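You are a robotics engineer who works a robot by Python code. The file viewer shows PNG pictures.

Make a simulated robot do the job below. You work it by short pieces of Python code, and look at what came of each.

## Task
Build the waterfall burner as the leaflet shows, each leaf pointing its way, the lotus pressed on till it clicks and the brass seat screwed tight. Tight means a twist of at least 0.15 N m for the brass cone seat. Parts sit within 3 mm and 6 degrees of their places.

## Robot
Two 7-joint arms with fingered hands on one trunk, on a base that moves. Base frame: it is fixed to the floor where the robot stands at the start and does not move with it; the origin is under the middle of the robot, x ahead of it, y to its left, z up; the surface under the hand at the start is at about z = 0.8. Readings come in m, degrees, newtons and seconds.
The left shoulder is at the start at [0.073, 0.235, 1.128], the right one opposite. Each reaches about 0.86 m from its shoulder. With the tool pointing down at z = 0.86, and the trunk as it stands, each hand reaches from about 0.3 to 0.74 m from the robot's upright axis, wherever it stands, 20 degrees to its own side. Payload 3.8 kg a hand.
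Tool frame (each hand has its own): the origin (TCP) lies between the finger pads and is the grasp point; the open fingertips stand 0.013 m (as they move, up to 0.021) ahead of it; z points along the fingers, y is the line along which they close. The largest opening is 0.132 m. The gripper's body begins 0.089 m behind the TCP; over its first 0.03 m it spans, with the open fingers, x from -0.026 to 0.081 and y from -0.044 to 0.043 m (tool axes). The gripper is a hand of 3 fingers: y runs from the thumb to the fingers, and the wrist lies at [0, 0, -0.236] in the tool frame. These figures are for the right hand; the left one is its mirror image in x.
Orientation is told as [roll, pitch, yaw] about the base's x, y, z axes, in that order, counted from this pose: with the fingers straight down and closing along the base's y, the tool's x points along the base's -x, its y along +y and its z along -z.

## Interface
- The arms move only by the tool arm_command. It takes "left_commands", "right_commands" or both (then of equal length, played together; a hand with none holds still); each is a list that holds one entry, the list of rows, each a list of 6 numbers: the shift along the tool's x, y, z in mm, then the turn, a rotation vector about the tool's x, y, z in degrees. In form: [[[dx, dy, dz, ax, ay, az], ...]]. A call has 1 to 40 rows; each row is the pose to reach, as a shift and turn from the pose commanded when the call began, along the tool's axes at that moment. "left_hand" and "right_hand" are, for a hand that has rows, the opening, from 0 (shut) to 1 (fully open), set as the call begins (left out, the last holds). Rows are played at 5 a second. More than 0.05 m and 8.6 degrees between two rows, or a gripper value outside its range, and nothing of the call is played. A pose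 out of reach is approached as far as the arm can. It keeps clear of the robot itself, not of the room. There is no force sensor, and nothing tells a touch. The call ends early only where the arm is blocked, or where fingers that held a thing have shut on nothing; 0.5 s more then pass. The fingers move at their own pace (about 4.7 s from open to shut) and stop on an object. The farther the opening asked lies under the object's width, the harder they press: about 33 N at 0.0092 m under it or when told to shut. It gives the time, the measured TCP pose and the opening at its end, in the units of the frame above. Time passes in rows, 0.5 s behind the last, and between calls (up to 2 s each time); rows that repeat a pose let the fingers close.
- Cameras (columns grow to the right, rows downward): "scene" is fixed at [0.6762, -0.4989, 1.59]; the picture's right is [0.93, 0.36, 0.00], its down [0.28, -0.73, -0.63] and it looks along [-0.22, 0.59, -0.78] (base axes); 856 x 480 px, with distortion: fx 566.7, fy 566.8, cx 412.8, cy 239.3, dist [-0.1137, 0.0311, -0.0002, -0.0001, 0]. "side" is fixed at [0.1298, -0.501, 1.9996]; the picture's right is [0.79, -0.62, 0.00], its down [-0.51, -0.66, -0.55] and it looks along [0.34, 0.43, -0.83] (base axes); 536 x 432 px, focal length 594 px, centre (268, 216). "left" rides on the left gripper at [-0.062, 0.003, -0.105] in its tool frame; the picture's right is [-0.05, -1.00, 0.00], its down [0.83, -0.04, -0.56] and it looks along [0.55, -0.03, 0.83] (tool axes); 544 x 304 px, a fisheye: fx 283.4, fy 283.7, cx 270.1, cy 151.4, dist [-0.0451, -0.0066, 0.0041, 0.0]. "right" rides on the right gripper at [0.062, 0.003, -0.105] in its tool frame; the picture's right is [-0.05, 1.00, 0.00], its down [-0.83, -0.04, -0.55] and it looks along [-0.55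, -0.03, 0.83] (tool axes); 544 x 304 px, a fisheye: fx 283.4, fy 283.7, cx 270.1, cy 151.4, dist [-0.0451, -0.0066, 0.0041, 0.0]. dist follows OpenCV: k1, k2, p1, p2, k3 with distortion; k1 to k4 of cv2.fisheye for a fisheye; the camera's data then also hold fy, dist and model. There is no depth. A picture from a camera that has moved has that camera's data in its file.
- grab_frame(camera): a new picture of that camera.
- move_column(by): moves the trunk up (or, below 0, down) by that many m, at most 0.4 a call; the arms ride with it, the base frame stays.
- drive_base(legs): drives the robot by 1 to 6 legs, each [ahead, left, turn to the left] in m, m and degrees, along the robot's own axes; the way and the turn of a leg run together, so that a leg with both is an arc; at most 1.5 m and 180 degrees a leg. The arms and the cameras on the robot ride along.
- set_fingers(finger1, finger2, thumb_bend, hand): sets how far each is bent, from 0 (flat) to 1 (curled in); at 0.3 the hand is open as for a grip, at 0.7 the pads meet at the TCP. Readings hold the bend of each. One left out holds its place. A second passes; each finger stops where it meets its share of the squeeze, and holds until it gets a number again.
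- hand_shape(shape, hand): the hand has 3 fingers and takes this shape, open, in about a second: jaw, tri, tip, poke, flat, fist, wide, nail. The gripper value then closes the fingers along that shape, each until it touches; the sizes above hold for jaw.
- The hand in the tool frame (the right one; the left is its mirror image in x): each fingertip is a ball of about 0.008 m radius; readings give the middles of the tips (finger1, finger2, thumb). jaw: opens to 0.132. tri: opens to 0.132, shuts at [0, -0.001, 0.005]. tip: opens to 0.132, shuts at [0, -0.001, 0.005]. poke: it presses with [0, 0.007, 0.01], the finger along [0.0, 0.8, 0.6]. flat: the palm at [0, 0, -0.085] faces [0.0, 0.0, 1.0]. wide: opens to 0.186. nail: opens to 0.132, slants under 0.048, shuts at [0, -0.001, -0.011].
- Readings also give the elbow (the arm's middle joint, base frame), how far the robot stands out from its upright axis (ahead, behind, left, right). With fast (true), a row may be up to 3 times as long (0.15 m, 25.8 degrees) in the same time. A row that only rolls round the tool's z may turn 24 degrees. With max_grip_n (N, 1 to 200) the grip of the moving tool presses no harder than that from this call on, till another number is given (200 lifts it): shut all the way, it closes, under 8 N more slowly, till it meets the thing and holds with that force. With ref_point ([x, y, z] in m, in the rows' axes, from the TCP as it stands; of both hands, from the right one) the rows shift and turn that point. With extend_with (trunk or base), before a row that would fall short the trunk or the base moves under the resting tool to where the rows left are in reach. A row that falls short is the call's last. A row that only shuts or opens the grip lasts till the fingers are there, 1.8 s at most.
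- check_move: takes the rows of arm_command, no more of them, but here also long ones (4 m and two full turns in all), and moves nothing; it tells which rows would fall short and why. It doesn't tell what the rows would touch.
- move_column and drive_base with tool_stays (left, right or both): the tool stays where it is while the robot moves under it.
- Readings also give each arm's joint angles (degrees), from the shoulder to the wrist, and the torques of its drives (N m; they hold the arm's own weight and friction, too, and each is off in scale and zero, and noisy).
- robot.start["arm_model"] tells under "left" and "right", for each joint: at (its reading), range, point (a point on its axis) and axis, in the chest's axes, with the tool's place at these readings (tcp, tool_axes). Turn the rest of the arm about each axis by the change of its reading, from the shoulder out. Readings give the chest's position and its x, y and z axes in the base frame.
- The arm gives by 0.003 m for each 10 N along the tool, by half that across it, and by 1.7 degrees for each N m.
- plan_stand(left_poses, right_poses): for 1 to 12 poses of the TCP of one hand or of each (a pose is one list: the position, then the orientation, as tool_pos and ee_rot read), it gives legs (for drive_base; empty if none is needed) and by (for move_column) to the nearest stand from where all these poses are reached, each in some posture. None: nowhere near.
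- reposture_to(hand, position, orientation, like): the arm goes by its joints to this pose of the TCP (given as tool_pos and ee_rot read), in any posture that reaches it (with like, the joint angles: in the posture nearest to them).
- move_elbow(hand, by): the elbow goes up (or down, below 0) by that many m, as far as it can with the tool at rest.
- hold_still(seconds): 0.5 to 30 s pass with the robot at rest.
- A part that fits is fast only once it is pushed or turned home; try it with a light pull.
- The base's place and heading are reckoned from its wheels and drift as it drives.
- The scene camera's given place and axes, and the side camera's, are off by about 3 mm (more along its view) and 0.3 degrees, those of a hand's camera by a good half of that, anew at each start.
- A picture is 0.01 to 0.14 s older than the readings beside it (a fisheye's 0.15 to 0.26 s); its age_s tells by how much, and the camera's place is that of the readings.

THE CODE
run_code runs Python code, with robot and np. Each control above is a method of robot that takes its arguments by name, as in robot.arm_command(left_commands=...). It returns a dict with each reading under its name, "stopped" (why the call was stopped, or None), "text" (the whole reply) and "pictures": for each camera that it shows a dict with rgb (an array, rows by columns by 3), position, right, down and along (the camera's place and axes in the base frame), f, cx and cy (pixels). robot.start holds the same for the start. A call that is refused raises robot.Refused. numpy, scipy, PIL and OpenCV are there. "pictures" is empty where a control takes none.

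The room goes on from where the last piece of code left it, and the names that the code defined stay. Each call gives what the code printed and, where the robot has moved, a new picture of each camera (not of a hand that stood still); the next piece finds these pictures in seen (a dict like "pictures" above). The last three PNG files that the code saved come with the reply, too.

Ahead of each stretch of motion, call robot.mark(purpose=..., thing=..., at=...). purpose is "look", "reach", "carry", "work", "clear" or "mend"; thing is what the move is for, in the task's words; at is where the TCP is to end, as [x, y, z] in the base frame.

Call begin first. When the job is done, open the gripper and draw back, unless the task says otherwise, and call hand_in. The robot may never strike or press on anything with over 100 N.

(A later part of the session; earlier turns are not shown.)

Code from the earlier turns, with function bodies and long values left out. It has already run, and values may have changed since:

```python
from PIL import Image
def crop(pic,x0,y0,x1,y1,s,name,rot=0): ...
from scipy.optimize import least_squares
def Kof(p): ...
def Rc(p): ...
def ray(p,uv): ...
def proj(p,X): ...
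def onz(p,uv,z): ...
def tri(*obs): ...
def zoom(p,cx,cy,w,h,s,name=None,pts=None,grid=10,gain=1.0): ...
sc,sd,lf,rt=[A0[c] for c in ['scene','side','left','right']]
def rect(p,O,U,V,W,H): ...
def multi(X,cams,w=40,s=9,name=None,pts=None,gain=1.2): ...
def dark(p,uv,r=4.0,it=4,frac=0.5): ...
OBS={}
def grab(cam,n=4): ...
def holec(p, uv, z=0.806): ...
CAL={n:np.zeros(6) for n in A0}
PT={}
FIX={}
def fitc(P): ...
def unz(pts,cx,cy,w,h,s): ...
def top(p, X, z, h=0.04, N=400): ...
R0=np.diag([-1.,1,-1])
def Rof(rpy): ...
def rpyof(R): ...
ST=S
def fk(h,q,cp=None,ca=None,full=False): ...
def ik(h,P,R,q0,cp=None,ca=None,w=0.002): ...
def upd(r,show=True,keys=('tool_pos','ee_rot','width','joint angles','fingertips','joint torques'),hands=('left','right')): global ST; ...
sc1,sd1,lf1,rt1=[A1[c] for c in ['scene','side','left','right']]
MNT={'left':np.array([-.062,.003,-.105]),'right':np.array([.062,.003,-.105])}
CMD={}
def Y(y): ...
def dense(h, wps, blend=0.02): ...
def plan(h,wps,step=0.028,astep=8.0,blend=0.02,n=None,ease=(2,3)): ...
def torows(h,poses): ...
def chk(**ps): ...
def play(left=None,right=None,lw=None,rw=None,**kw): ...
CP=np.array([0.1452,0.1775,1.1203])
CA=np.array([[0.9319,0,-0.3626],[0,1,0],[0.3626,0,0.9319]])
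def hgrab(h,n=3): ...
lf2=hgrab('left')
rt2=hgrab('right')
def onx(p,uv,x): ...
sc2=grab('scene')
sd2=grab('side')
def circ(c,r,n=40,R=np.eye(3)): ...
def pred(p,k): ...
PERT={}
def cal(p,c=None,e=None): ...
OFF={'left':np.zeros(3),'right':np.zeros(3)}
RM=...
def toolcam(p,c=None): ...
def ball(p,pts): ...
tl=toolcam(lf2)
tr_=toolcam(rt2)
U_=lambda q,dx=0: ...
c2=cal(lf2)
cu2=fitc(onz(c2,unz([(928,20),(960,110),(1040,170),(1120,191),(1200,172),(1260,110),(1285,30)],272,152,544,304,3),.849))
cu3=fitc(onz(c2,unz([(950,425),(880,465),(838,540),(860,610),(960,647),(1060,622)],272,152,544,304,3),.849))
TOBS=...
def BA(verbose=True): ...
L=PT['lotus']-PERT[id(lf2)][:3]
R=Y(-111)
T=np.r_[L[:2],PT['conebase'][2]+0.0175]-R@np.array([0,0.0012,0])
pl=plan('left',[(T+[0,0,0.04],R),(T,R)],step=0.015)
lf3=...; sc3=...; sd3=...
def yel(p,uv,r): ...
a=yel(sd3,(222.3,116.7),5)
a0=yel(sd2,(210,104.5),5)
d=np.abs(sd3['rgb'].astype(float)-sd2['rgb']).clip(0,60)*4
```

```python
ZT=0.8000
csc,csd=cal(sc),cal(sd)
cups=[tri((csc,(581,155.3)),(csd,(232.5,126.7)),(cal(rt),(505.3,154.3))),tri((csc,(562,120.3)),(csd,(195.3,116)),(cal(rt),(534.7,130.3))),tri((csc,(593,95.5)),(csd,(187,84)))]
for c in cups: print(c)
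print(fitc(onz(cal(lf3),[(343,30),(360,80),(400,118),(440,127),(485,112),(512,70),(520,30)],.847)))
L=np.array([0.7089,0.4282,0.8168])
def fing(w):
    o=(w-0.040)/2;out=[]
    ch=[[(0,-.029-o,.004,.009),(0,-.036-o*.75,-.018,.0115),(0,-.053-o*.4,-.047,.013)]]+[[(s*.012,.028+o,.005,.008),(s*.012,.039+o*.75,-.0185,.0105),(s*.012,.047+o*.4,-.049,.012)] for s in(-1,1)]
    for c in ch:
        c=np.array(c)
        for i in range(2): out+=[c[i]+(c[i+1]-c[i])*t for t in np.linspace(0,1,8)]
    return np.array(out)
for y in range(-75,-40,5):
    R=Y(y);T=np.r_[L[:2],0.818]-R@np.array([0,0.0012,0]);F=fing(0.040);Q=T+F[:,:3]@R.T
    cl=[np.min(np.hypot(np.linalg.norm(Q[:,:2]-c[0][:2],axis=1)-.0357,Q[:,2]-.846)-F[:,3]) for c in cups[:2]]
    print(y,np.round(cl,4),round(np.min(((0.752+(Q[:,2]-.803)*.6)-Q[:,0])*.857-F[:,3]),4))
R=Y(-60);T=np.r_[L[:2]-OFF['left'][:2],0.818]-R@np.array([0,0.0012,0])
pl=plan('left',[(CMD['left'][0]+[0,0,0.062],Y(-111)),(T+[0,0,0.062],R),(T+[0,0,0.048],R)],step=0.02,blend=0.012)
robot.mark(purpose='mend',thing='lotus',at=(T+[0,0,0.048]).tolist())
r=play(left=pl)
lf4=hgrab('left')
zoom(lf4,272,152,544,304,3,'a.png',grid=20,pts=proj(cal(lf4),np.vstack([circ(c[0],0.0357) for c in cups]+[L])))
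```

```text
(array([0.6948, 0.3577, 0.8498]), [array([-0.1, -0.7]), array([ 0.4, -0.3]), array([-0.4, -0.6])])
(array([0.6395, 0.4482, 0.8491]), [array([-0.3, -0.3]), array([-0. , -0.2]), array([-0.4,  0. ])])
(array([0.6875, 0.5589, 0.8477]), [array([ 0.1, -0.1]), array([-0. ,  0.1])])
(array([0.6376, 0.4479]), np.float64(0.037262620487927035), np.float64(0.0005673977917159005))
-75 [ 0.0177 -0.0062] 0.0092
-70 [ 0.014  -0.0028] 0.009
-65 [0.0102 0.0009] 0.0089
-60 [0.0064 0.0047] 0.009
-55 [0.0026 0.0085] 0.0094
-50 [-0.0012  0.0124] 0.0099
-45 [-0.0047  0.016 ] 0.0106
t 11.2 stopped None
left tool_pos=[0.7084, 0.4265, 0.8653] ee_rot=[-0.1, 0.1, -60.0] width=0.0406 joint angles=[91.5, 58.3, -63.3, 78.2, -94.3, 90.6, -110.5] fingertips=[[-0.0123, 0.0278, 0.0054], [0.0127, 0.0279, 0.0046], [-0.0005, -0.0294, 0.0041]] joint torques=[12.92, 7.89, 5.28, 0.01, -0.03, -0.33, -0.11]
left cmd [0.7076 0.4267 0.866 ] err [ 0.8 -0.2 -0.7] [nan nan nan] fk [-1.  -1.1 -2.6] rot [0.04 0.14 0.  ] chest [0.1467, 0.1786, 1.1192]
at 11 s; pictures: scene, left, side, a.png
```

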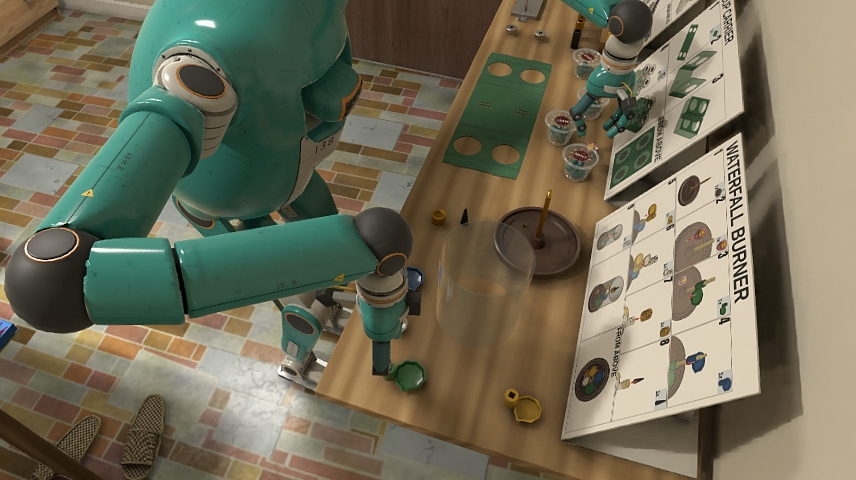

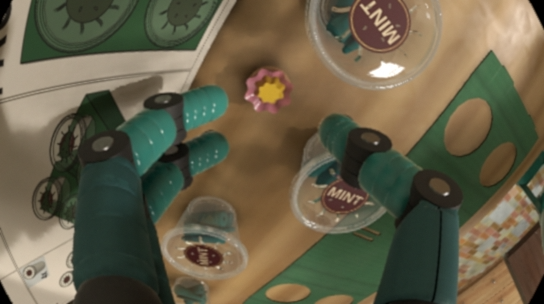

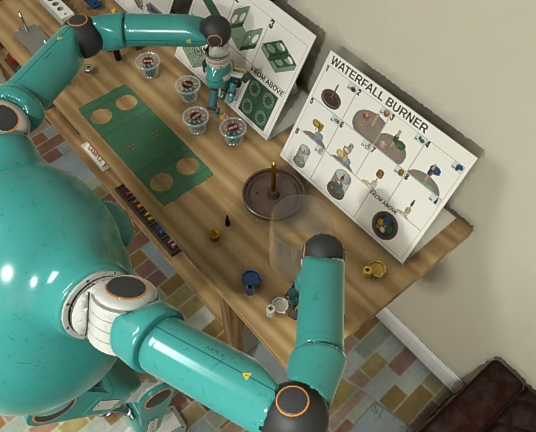

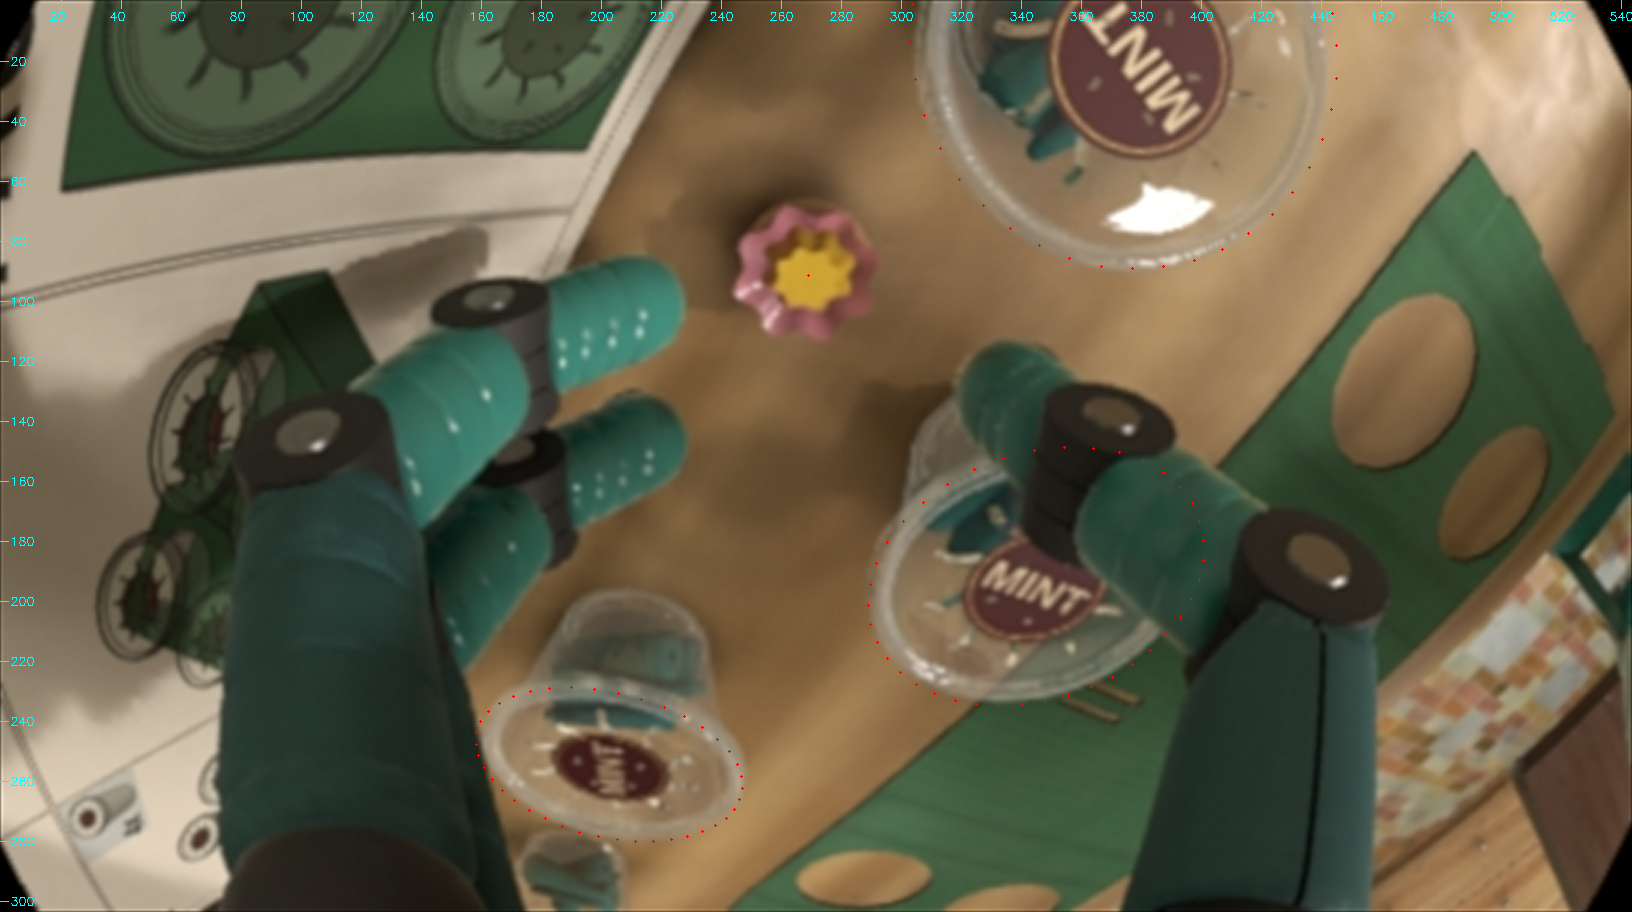

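```python
print(onz(cal(lf4),(270.3,92.3),.8168))
R=Y(-59);T=np.r_[onz(cal(lf4),(270.0,92.0),.8168)[:2],0.818]-R@np.array([0,0.0012,0])
robot.mark(purpose='reach',thing='lotus',at=T.tolist())
r=play(left=plan('left',[(T,R)],step=0.012))
lf5=hgrab('left')
zoom(lf5,272,130,200,140,6,'a.png',gain=1.3,grid=10)
```

```text
[0.7079 0.4283 0.8168]
t 13.0 stopped None
left tool_pos=[0.7086, 0.4278, 0.8181] ee_rot=[-0.2, 0.1, -59.1] width=0.0406 joint angles=[87.6, 56.5, -64.7, 76.7, -96.8, 85.9, -110.2] fingertips=[[-0.0123, 0.0278, 0.0054], [0.0127, 0.0279, 0.0046], [-0.0005, -0.0294, 0.0041]] joint torques=[12.47, 7.9, 5.15, 0.17, -0.01, -0.19, -0.04]
left cmd [0.7071 0.4276 0.818 ] err [1.5 0.2 0.1] [nan nan nan] fk [-0.8 -0.5 -2.7] rot [-0.02  0.22 -0.1 ] chest [0.1466, 0.1786, 1.1192]
at 13 s; pictures: scene, left, side, a.png
```

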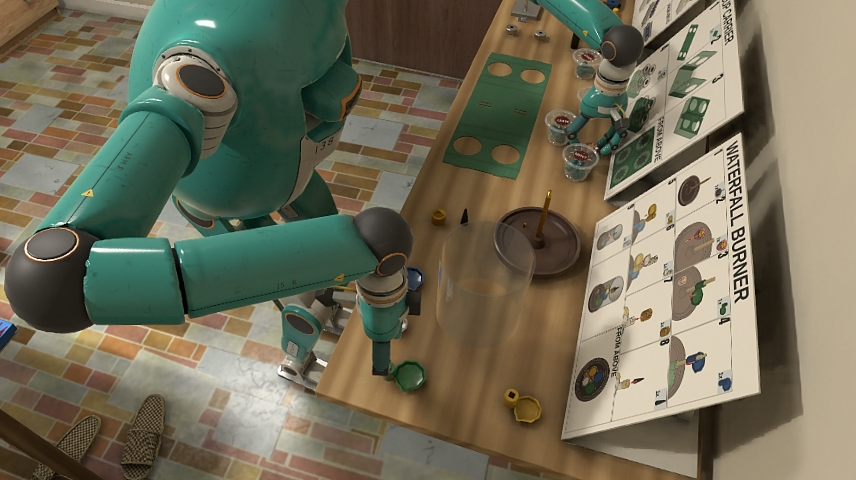

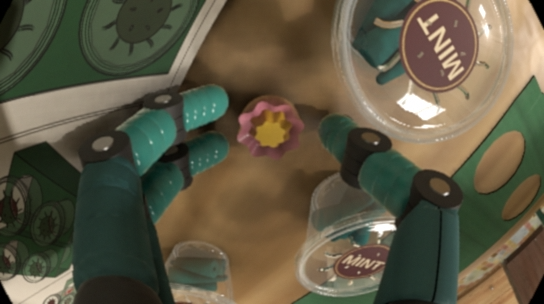

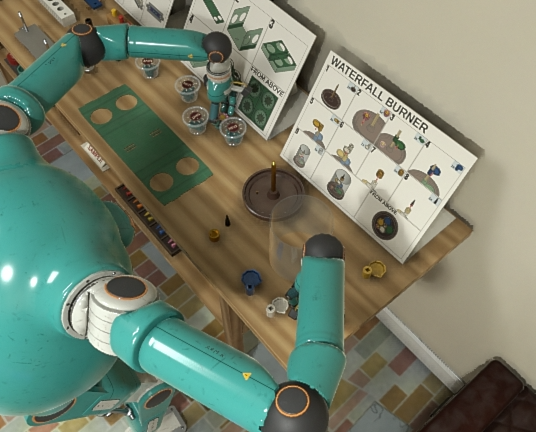

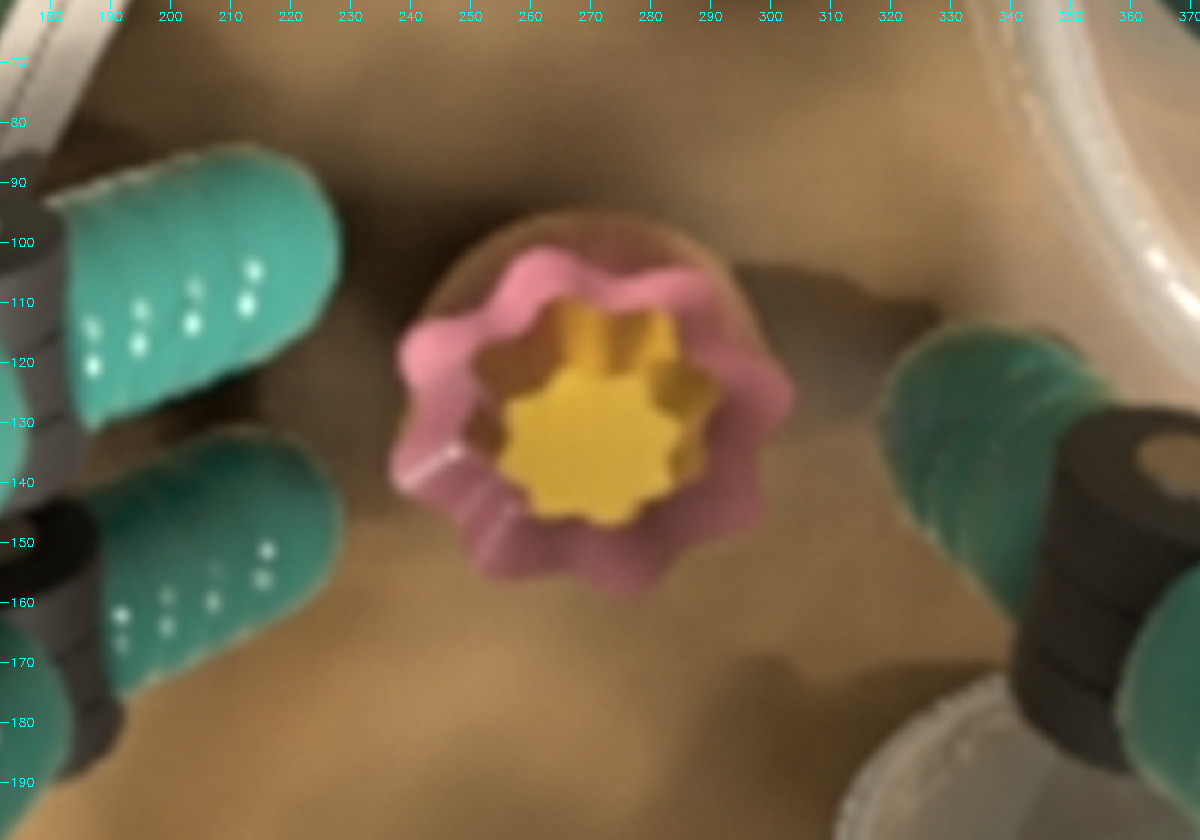

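```python
U5=lambda q:unz(q,272,130,200,140,6)
c5=cal(lf5)
foot=U5([(440,300),(480,252),(530,222),(590,211),(650,217),(705,245),(745,290)])
for z in(.799,.801,.803): print('foot',z,fitc(onz(c5,foot,z)))
pet=U5([(397,345),(392,480),(490,578),(635,600),(755,520),(795,390)])
for z in(.813,.815,.817): print('pet',z,fitc(onz(c5,pet,z)))
ye=U5([(498,462),(505,405),(565,368),(635,372),(680,425),(672,488),(612,526),(540,518)])
for z in(.816,.818,.820): print('yel',z,fitc(onz(c5,ye,z)))
print(tri((c5,ye.mean(0)),(cal(lf4),(270.0,93.0))))
a=zoom(lf4,270,90,70,70,10,gain=1.5);b=zoom(sc2,594,132,28,28,25,gain=1.6,grid=5)
Image.fromarray(np.hstack([a,b])).save('a.png')
```

```text
foot 0.799 (array([0.7056, 0.4316]), np.float64(0.013990756889731394), np.float64(5.4035405940868776e-05))
foot 0.801 (array([0.7062, 0.4307]), np.float64(0.013765356683537669), np.float64(5.316486035559849e-05))
foot 0.803 (array([0.7068, 0.4299]), np.float64(0.013539956477278117), np.float64(5.2294314770524625e-05))
pet 0.813 (array([0.7073, 0.4303]), np.float64(0.015595657263048903), np.float64(0.0002422853397693794))
pet 0.815 (array([0.7079, 0.4294]), np.float64(0.015312464080028197), np.float64(0.0002378858101170386))
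pet 0.817 (array([0.7086, 0.4284]), np.float64(0.015029270896976138), np.float64(0.00023348628046503502))
yel 0.816 (array([0.7073, 0.4301]), np.float64(0.0069714613072963455), np.float64(0.00010729947712838353))
yel 0.818 (array([0.7079, 0.4291]), np.float64(0.0068413256825792974), np.float64(0.00010529652769329348))
yel 0.82 (array([0.7086, 0.4281]), np.float64(0.0067111900578223785), np.float64(0.00010329357825811411))
(array([0.7087, 0.4277, 0.8203]), [array([ 0.5, -0. ]), array([-0.3,  0. ])])
at 13 s; pictures: a.png
```

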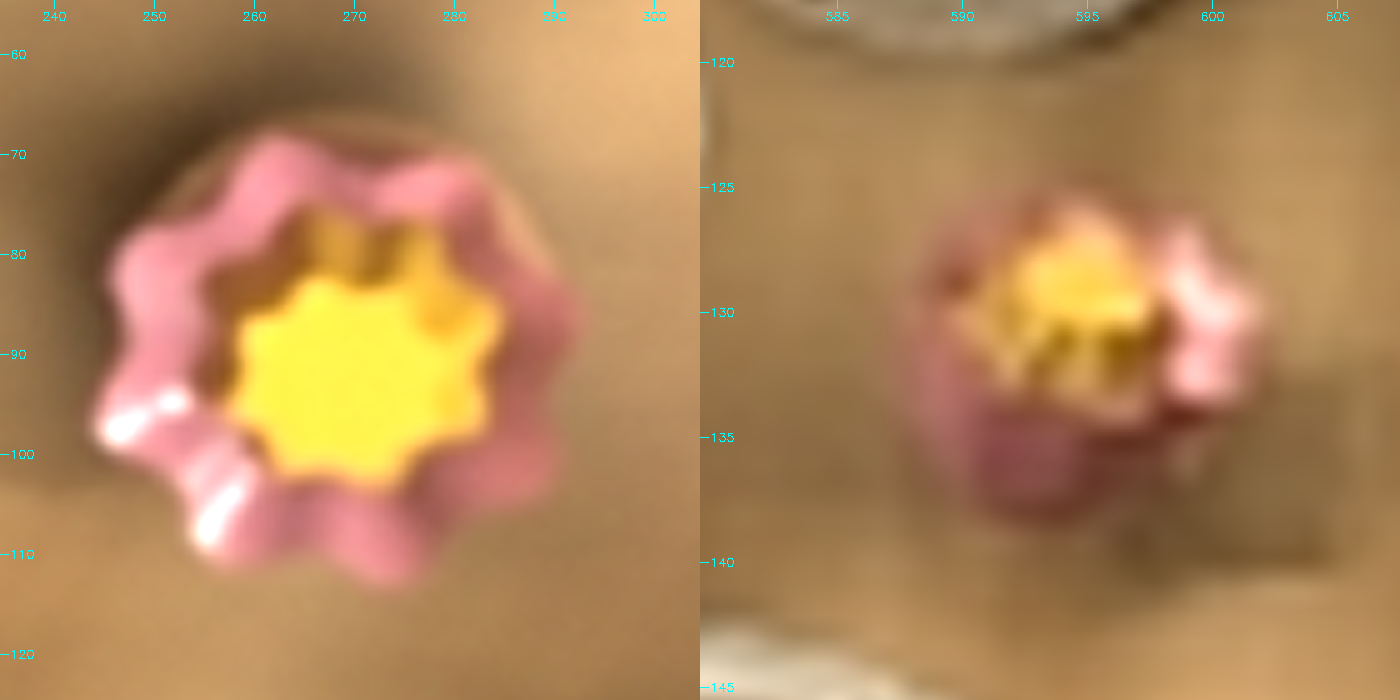

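```python
T=CMD['left'][0]+[0,0,-0.0012];R=CMD['left'][1]
r=play(left=[(T,R)]*6,lw=0.0,max_grip_n=22)
lf6=hgrab('left')
zoom(lf6,272,130,200,140,6,'a.png',gain=1.3,grid=10)
```

```text
t 14.7 stopped None
left tool_pos=[0.7073, 0.4286, 0.8164] ee_rot=[-0.2, 0.1, -59.1] width=0.0209 joint angles=[87.6, 56.4, -64.7, 76.7, -96.9, 85.8, -110.2] fingertips=[[-0.0114, 0.0187, 0.0053], [0.011, 0.0172, 0.005], [-0.0001, -0.0174, 0.0029]] joint torques=[12.42, 8.17, 4.93, 0.32, 0.03, -0.23, -0.02]
left cmd [0.7071 0.4276 0.8168] err [ 0.2  1.  -0.4] [nan nan nan] fk [-0.4 -1.5 -1.8] rot [-0.02  0.22 -0.1 ] chest [0.1466, 0.1785, 1.1192]
at 15 s; pictures: scene, left, side, a.png
```

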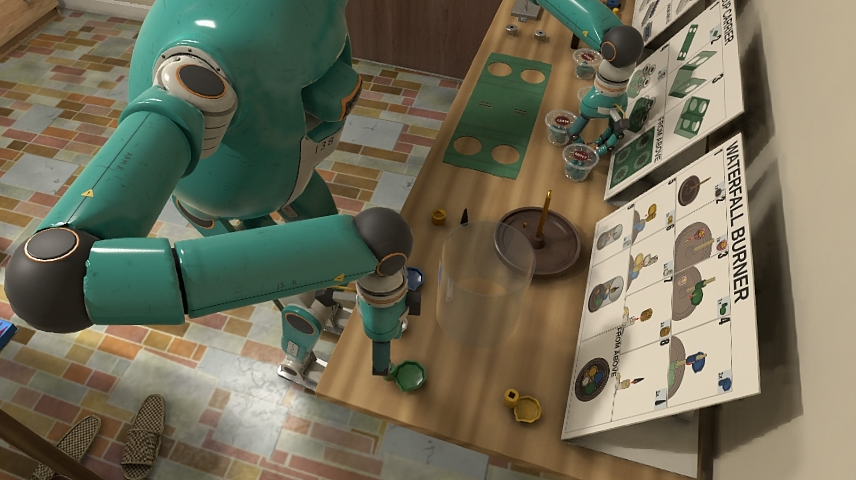

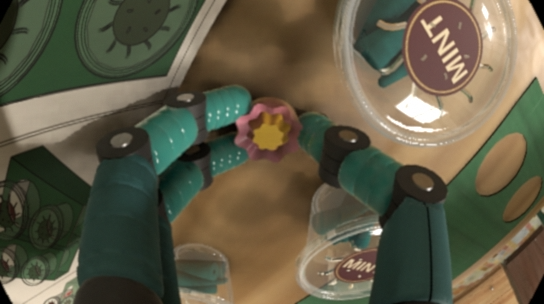

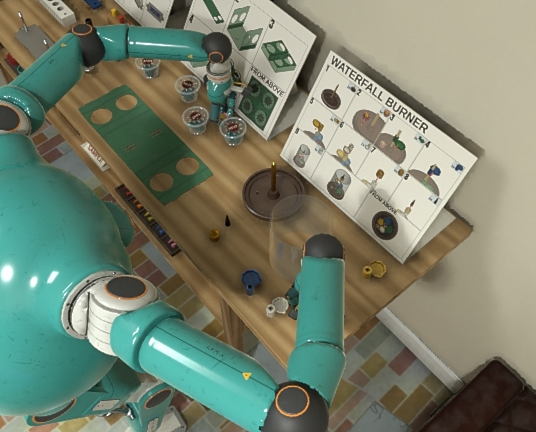

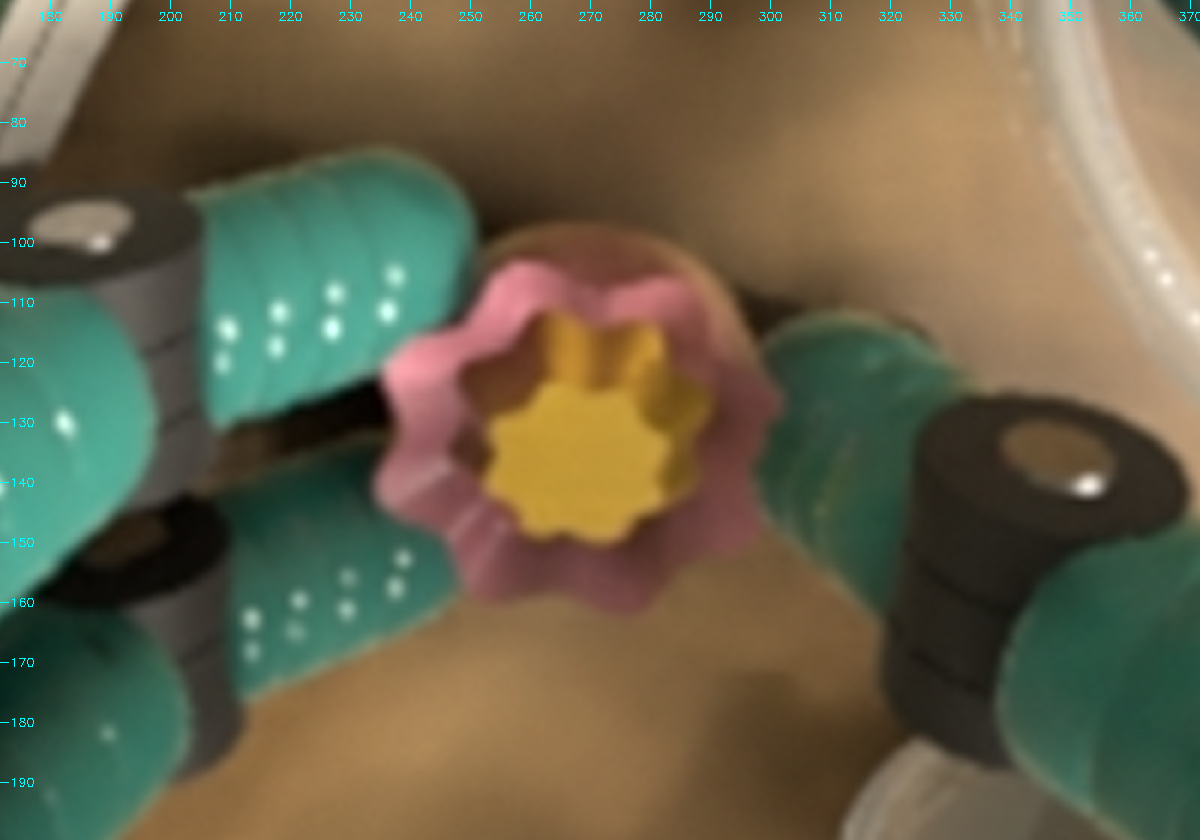

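```python
def toolray(p,uv,T,R,mirror):
    o=R.T@(p['position']-T);d=R.T@ray(p,uv);m=np.array([-1,1,1]) if mirror else 1
    return o*m,d*m
def isect(rs):
    A=np.zeros((3,3));b=np.zeros(3)
    for o,d in rs: M=np.eye(3)-np.outer(d,d);A+=M;b+=M@o
    X=np.linalg.solve(A,b);return X,[round(np.linalg.norm(np.cross(X-o,d)),4) for o,d in rs]
Tr=np.array([0.4943,-0.1142,1.0875]);Tl=np.array([0.5078,0.2935,1.0374])
for a,b in[((415,405),(719,566)),((416,342),(718,541))]:
    print(isect([toolray(csc,unz(a,390,180,110,220,5),Tr,R0,True),toolray(csd,unz(np.array(b)-[550,0],175,90,110,220,5),Tl,R0,False)]))
a=zoom(sc1,560,70,100,110,6,gain=1.5,grid=20);b=zoom(sc2,395,305,100,110,6,gain=1.5,grid=20);c=zoom(sd,165,90,50,55,12,gain=1.5,grid=20)
Image.fromarray(np.hstack([a,b,c])).save('a.png')
```

```text
(array([ 0.0466, -0.0237, -0.1435]), [np.float64(0.0015), np.float64(0.0015)])
(array([ 0.0559, -0.0492, -0.1823]), [np.float64(0.0015), np.float64(0.0015)])
at 15 s; pictures: a.png
```

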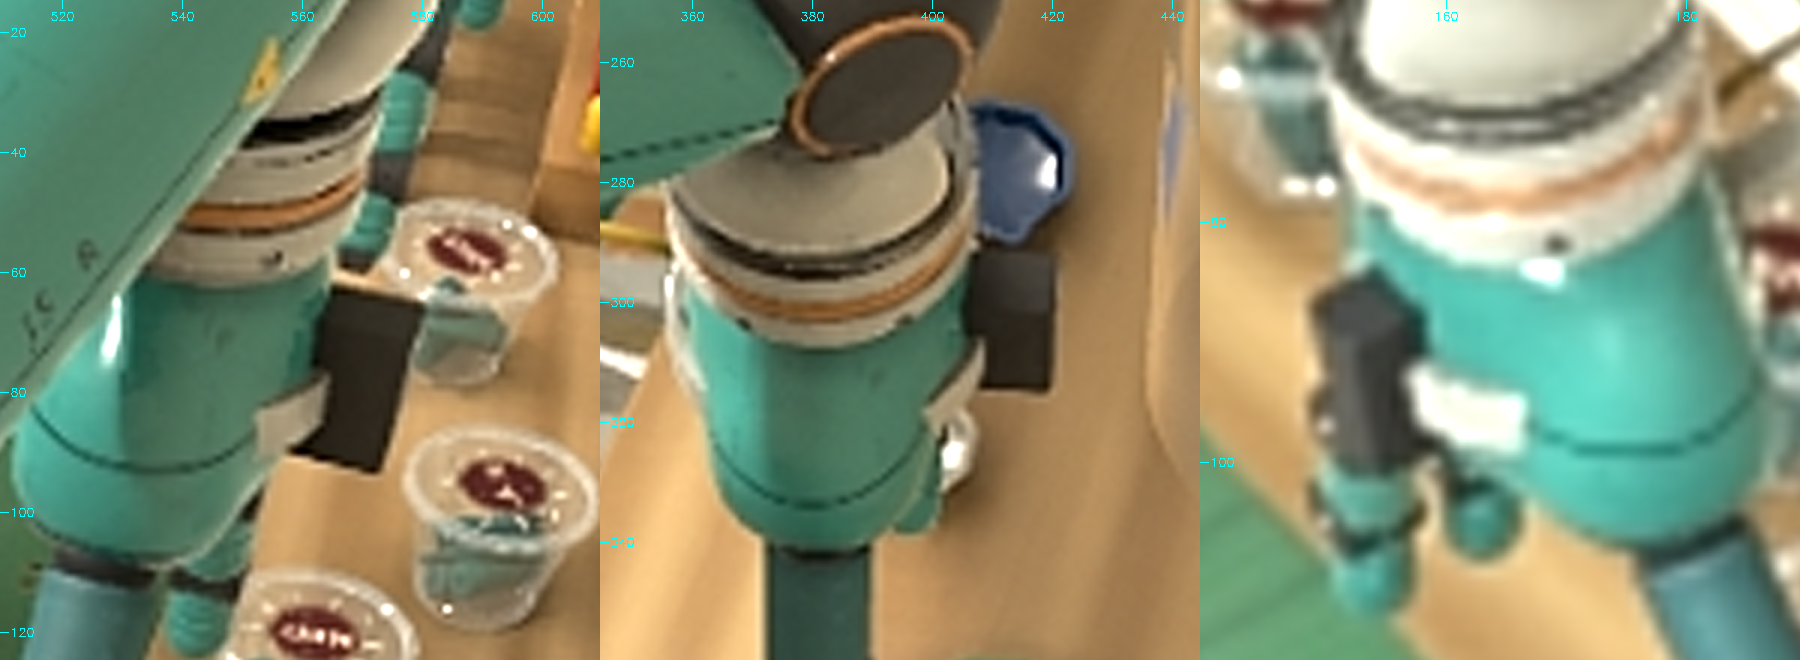

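```python
T1=rt1['tcp']+OFF['right'];T2=rt2['tcp']+OFF['right']
r0=toolray(csc,unz((440,492),390,180,110,220,5),Tr,R0,True);r1=toolray(csc,unz((380,472),560,70,100,110,6),T1,R0,True);r2=toolray(csc,unz((451,390),395,305,100,110,6),T2,Y(16.7),True);r3=toolray(csd,unz((160,470),165,90,50,55,12),Tl,R0,False)
print(isect([r0,r1,r2,r3]))
r0=toolray(csc,unz((440,365),390,180,110,220,5),Tr,R0,True);r1=toolray(csc,unz((422,305),560,70,100,110,6),T1,R0,True);r2=toolray(csc,unz((456,303),395,305,100,110,6),T2,Y(16.7),True);r3=toolray(csd,unz((150,335),165,90,50,55,12),Tl,R0,False)
print(isect([r0,r1,r2,r3]))
r0=toolray(csc,unz((467,337),390,180,110,220,5),Tr,R0,True);r2=toolray(csc,unz((456,252),395,305,100,110,6),T2,Y(16.7),True);r3=toolray(csd,unz((112,300),165,90,50,55,12),Tl,R0,False)
print(isect([r0,r2,r3]))
q=ST['left_joint angles']
for y in(47,110,137,165,-133):
    print(y,ik('left',np.array([.631,.175,.83]),Y(y),list(q[:6])+[y-20],CP,CA))
```

```text
(array([ 0.0459, -0.0092, -0.1074]), [np.float64(0.0019), np.float64(0.0019), np.float64(0.0007), np.float64(0.0034)])
(array([ 0.0466, -0.0152, -0.1466]), [np.float64(0.0029), np.float64(0.0007), np.float64(0.0012), np.float64(0.0032)])
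(array([ 0.0451,  0.0018, -0.1392]), [np.float64(0.0037), np.float64(0.0009), np.float64(0.0039)])
47 (array([ 97.9935,  31.4535, -70.3797,  82.8085, -99.1998,  89.2418,  28.4093]), np.float64(0.000921738061696112))
110 (array([ 97.9877,  31.4478, -70.3667,  82.788 , -99.2085,  89.2501,  91.3908]), np.float64(0.0009830121247144034))
137 (array([ 98.0431,  31.4723, -70.4542,  82.7885, -99.1409,  89.1847, 118.3967]), np.float64(0.0008357365557922235))
165 (array([ 98.0339,  31.4757, -70.4421,  82.7932, -99.1491,  89.1933, 146.3936]), np.float64(0.00019298369184714135))
-133 (array([  98.0737,   31.5066,  -70.5119,   82.8187,  -99.0948,   89.1419, -151.5884]), np.float64(0.0008442623395052271))
at 15 s; pictures: none, as the robot has not moved
```

```python
R=Y(-69.5);T=np.array([0.6302,0.1742,0.873])
pl=plan('left',[(CMD['left'][0]+[0,0,0.075],Y(-59)),(T+[0.004,0.02,0.018],R),(T,R)],step=0.024,blend=0.014)
robot.mark(purpose='carry',thing='lotus',at=T.tolist())
r=play(left=pl)
lf7=hgrab('left');sc7=grab('scene');sd7=grab('side')
zoom(lf7,272,115,200,140,6,'a.png',gain=1.5,grid=10,pts=proj(cal(lf7),[PT['peg']]))
multi(T+[0.02,-0.02,0.03],[cal(sc7),cal(sd7)],130,6,'b.png',gain=1.4)
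```

```text
t 18.4 stopped None
left tool_pos=[0.63, 0.1746, 0.873] ee_rot=[0.0, -0.1, -69.2] width=0.0204 joint angles=[100.5, 32.2, -67.0, 84.2, -97.0, 93.8, -86.9] fingertips=[[-0.0122, 0.0166, 0.0056], [0.011, 0.0172, 0.005], [-0.0003, -0.0185, 0.0044]] joint torques=[13.48, 6.61, 5.1, 0.39, -0.11, -0.3, 0.04]
left cmd [0.6302 0.1742 0.873 ] err [-0.2  0.4  0. ] [nan nan nan] fk [-1.9 -0.9 -1.8] rot [-0.09 -0.04  0.3 ] chest [0.1467, 0.1784, 1.1192]
at 18 s; pictures: scene, left, side, a.png, b.png
```

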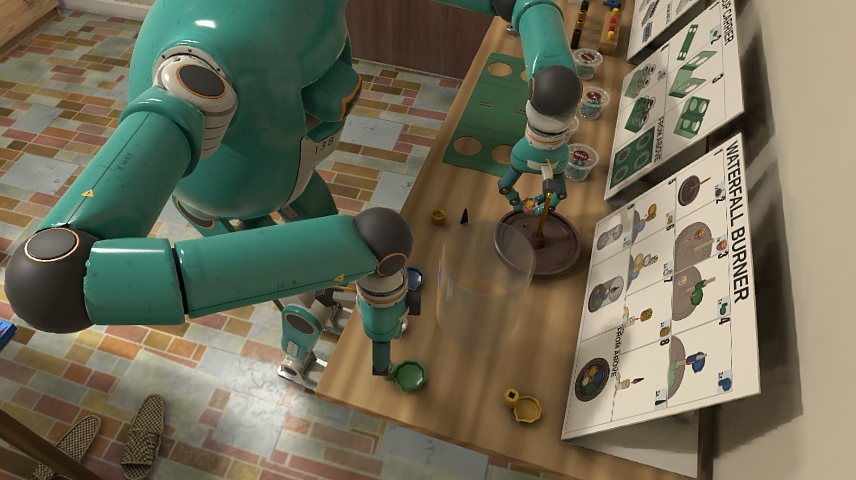

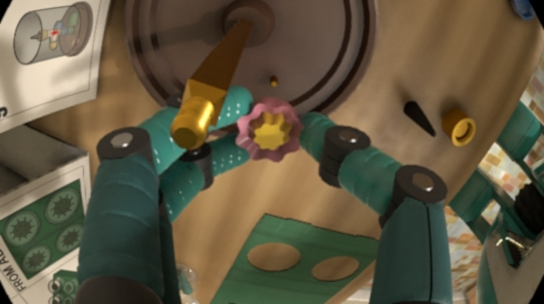

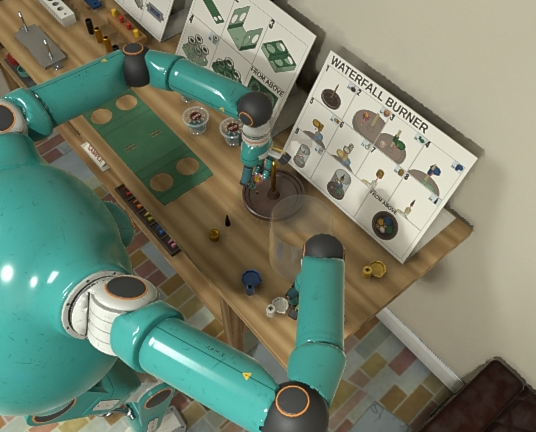

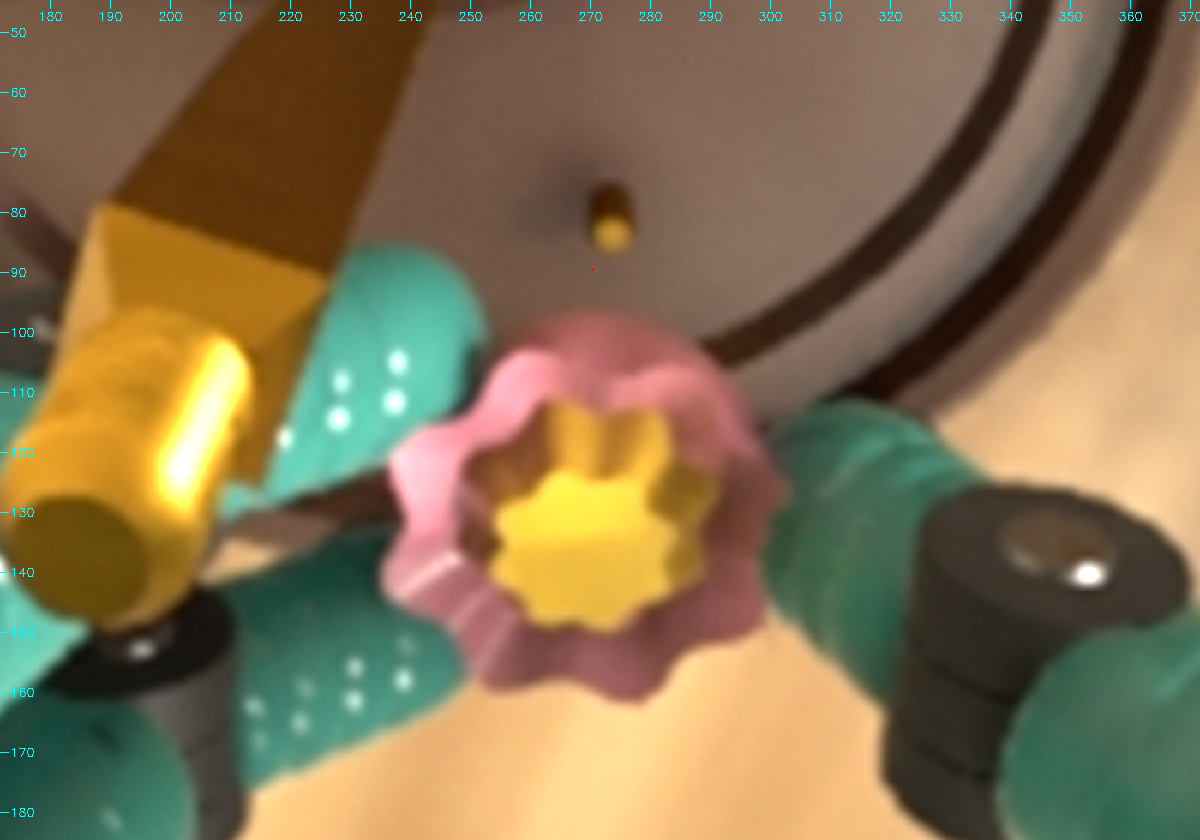

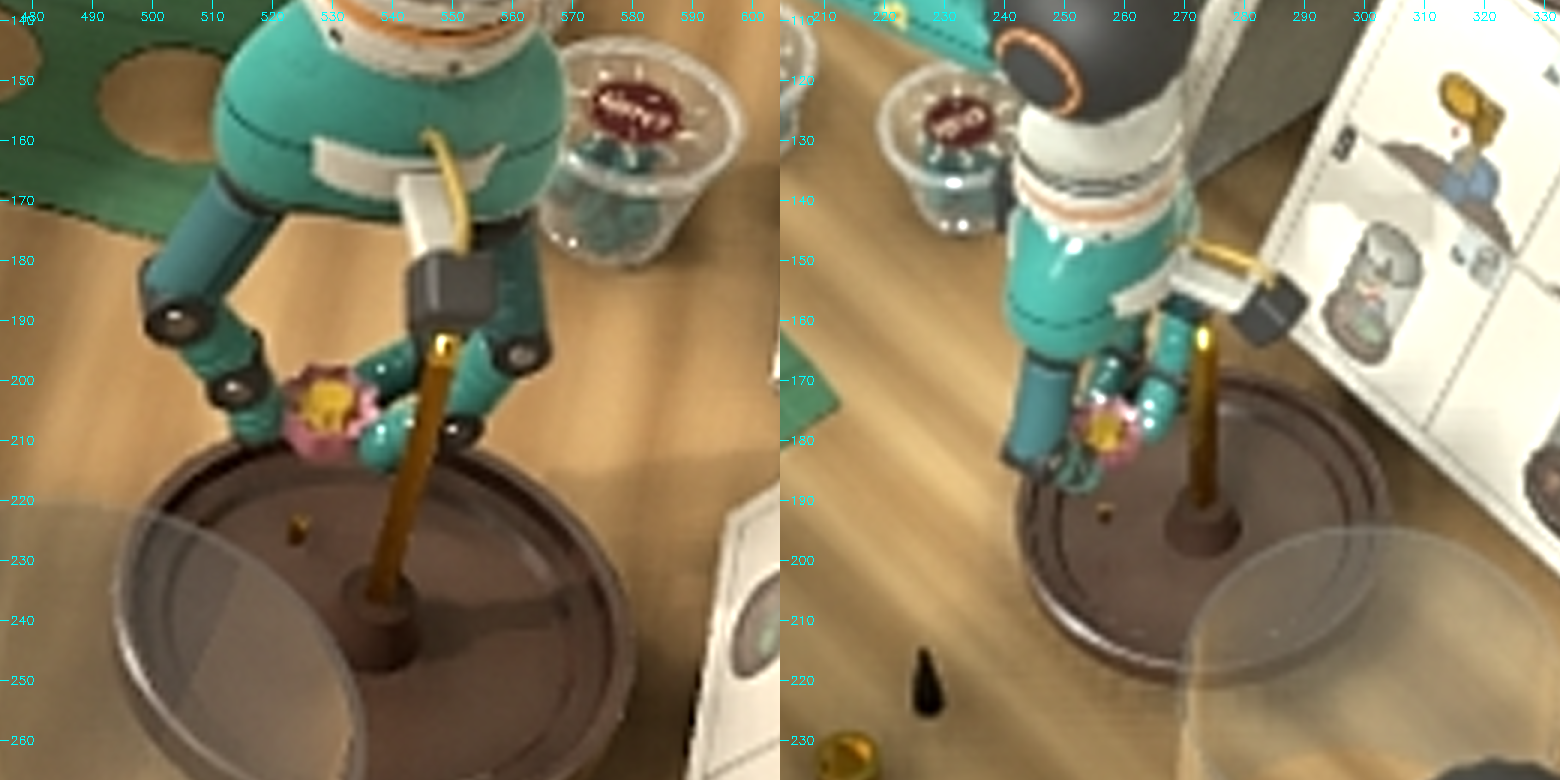

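```python
for k in('peg','rodtip','seat','conetip','conebase','h1','h2'): print(k,pred(lf7,k))
print(holec(cal(lf7),pred(lf7,'h1'),0.801),holec(cal(lf7),pred(lf7,'h2'),0.801))
print([(holec(cal(lf4),pred(lf4,k),0.801),pred(lf4,k)) for k in('h1','h2')])
print(lf7['read']-lf7['position'],np.round(Rc(lf7)@lf7['R']-RM['left'],4))
zoom(lf7,440,125,100,70,10,'a.png',gain=1.3,grid=10,pts=proj(cal(lf7),[PT[k] for k in('seat','conetip','conebase')]))
Image.fromarray(np.hstack([zoom(sc7,536,210,48,48,16,gain=1.5,grid=5),zoom(sd7,264,178,48,48,16,gain=1.5,grid=5)])).save('b.png')
Image.fromarray(np.hstack([zoom(sc,536,210,48,48,16,gain=1.5,grid=5),zoom(sd1,264,178,48,48,16,gain=1.5,grid=5)])).save('c.png')
```

```text
peg [270.2871  89.3982]
rodtip [178.7742 149.4329]
seat [461.633  137.0582]
conetip [431.2988 140.2679]
conebase [408.2997 113.4799]
h1 [333.0714 272.6113]
h2 [271.5112 261.3986]
[335.2344 269.1474] [273.5222 257.7153]
[(array([498.4205, 165.0238]), array([499.4915, 165.3495])), (array([469.2077, 128.1971]), array([470.6105, 128.2964]))]
[0.0006 0.0014 0.0011] [[-0.0046  0.0003 -0.0001]
 [-0.0008 -0.0037 -0.001 ]
 [ 0.0008 -0.0027 -0.0006]]
at 18 s; pictures: a.png, b.png, c.png
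```

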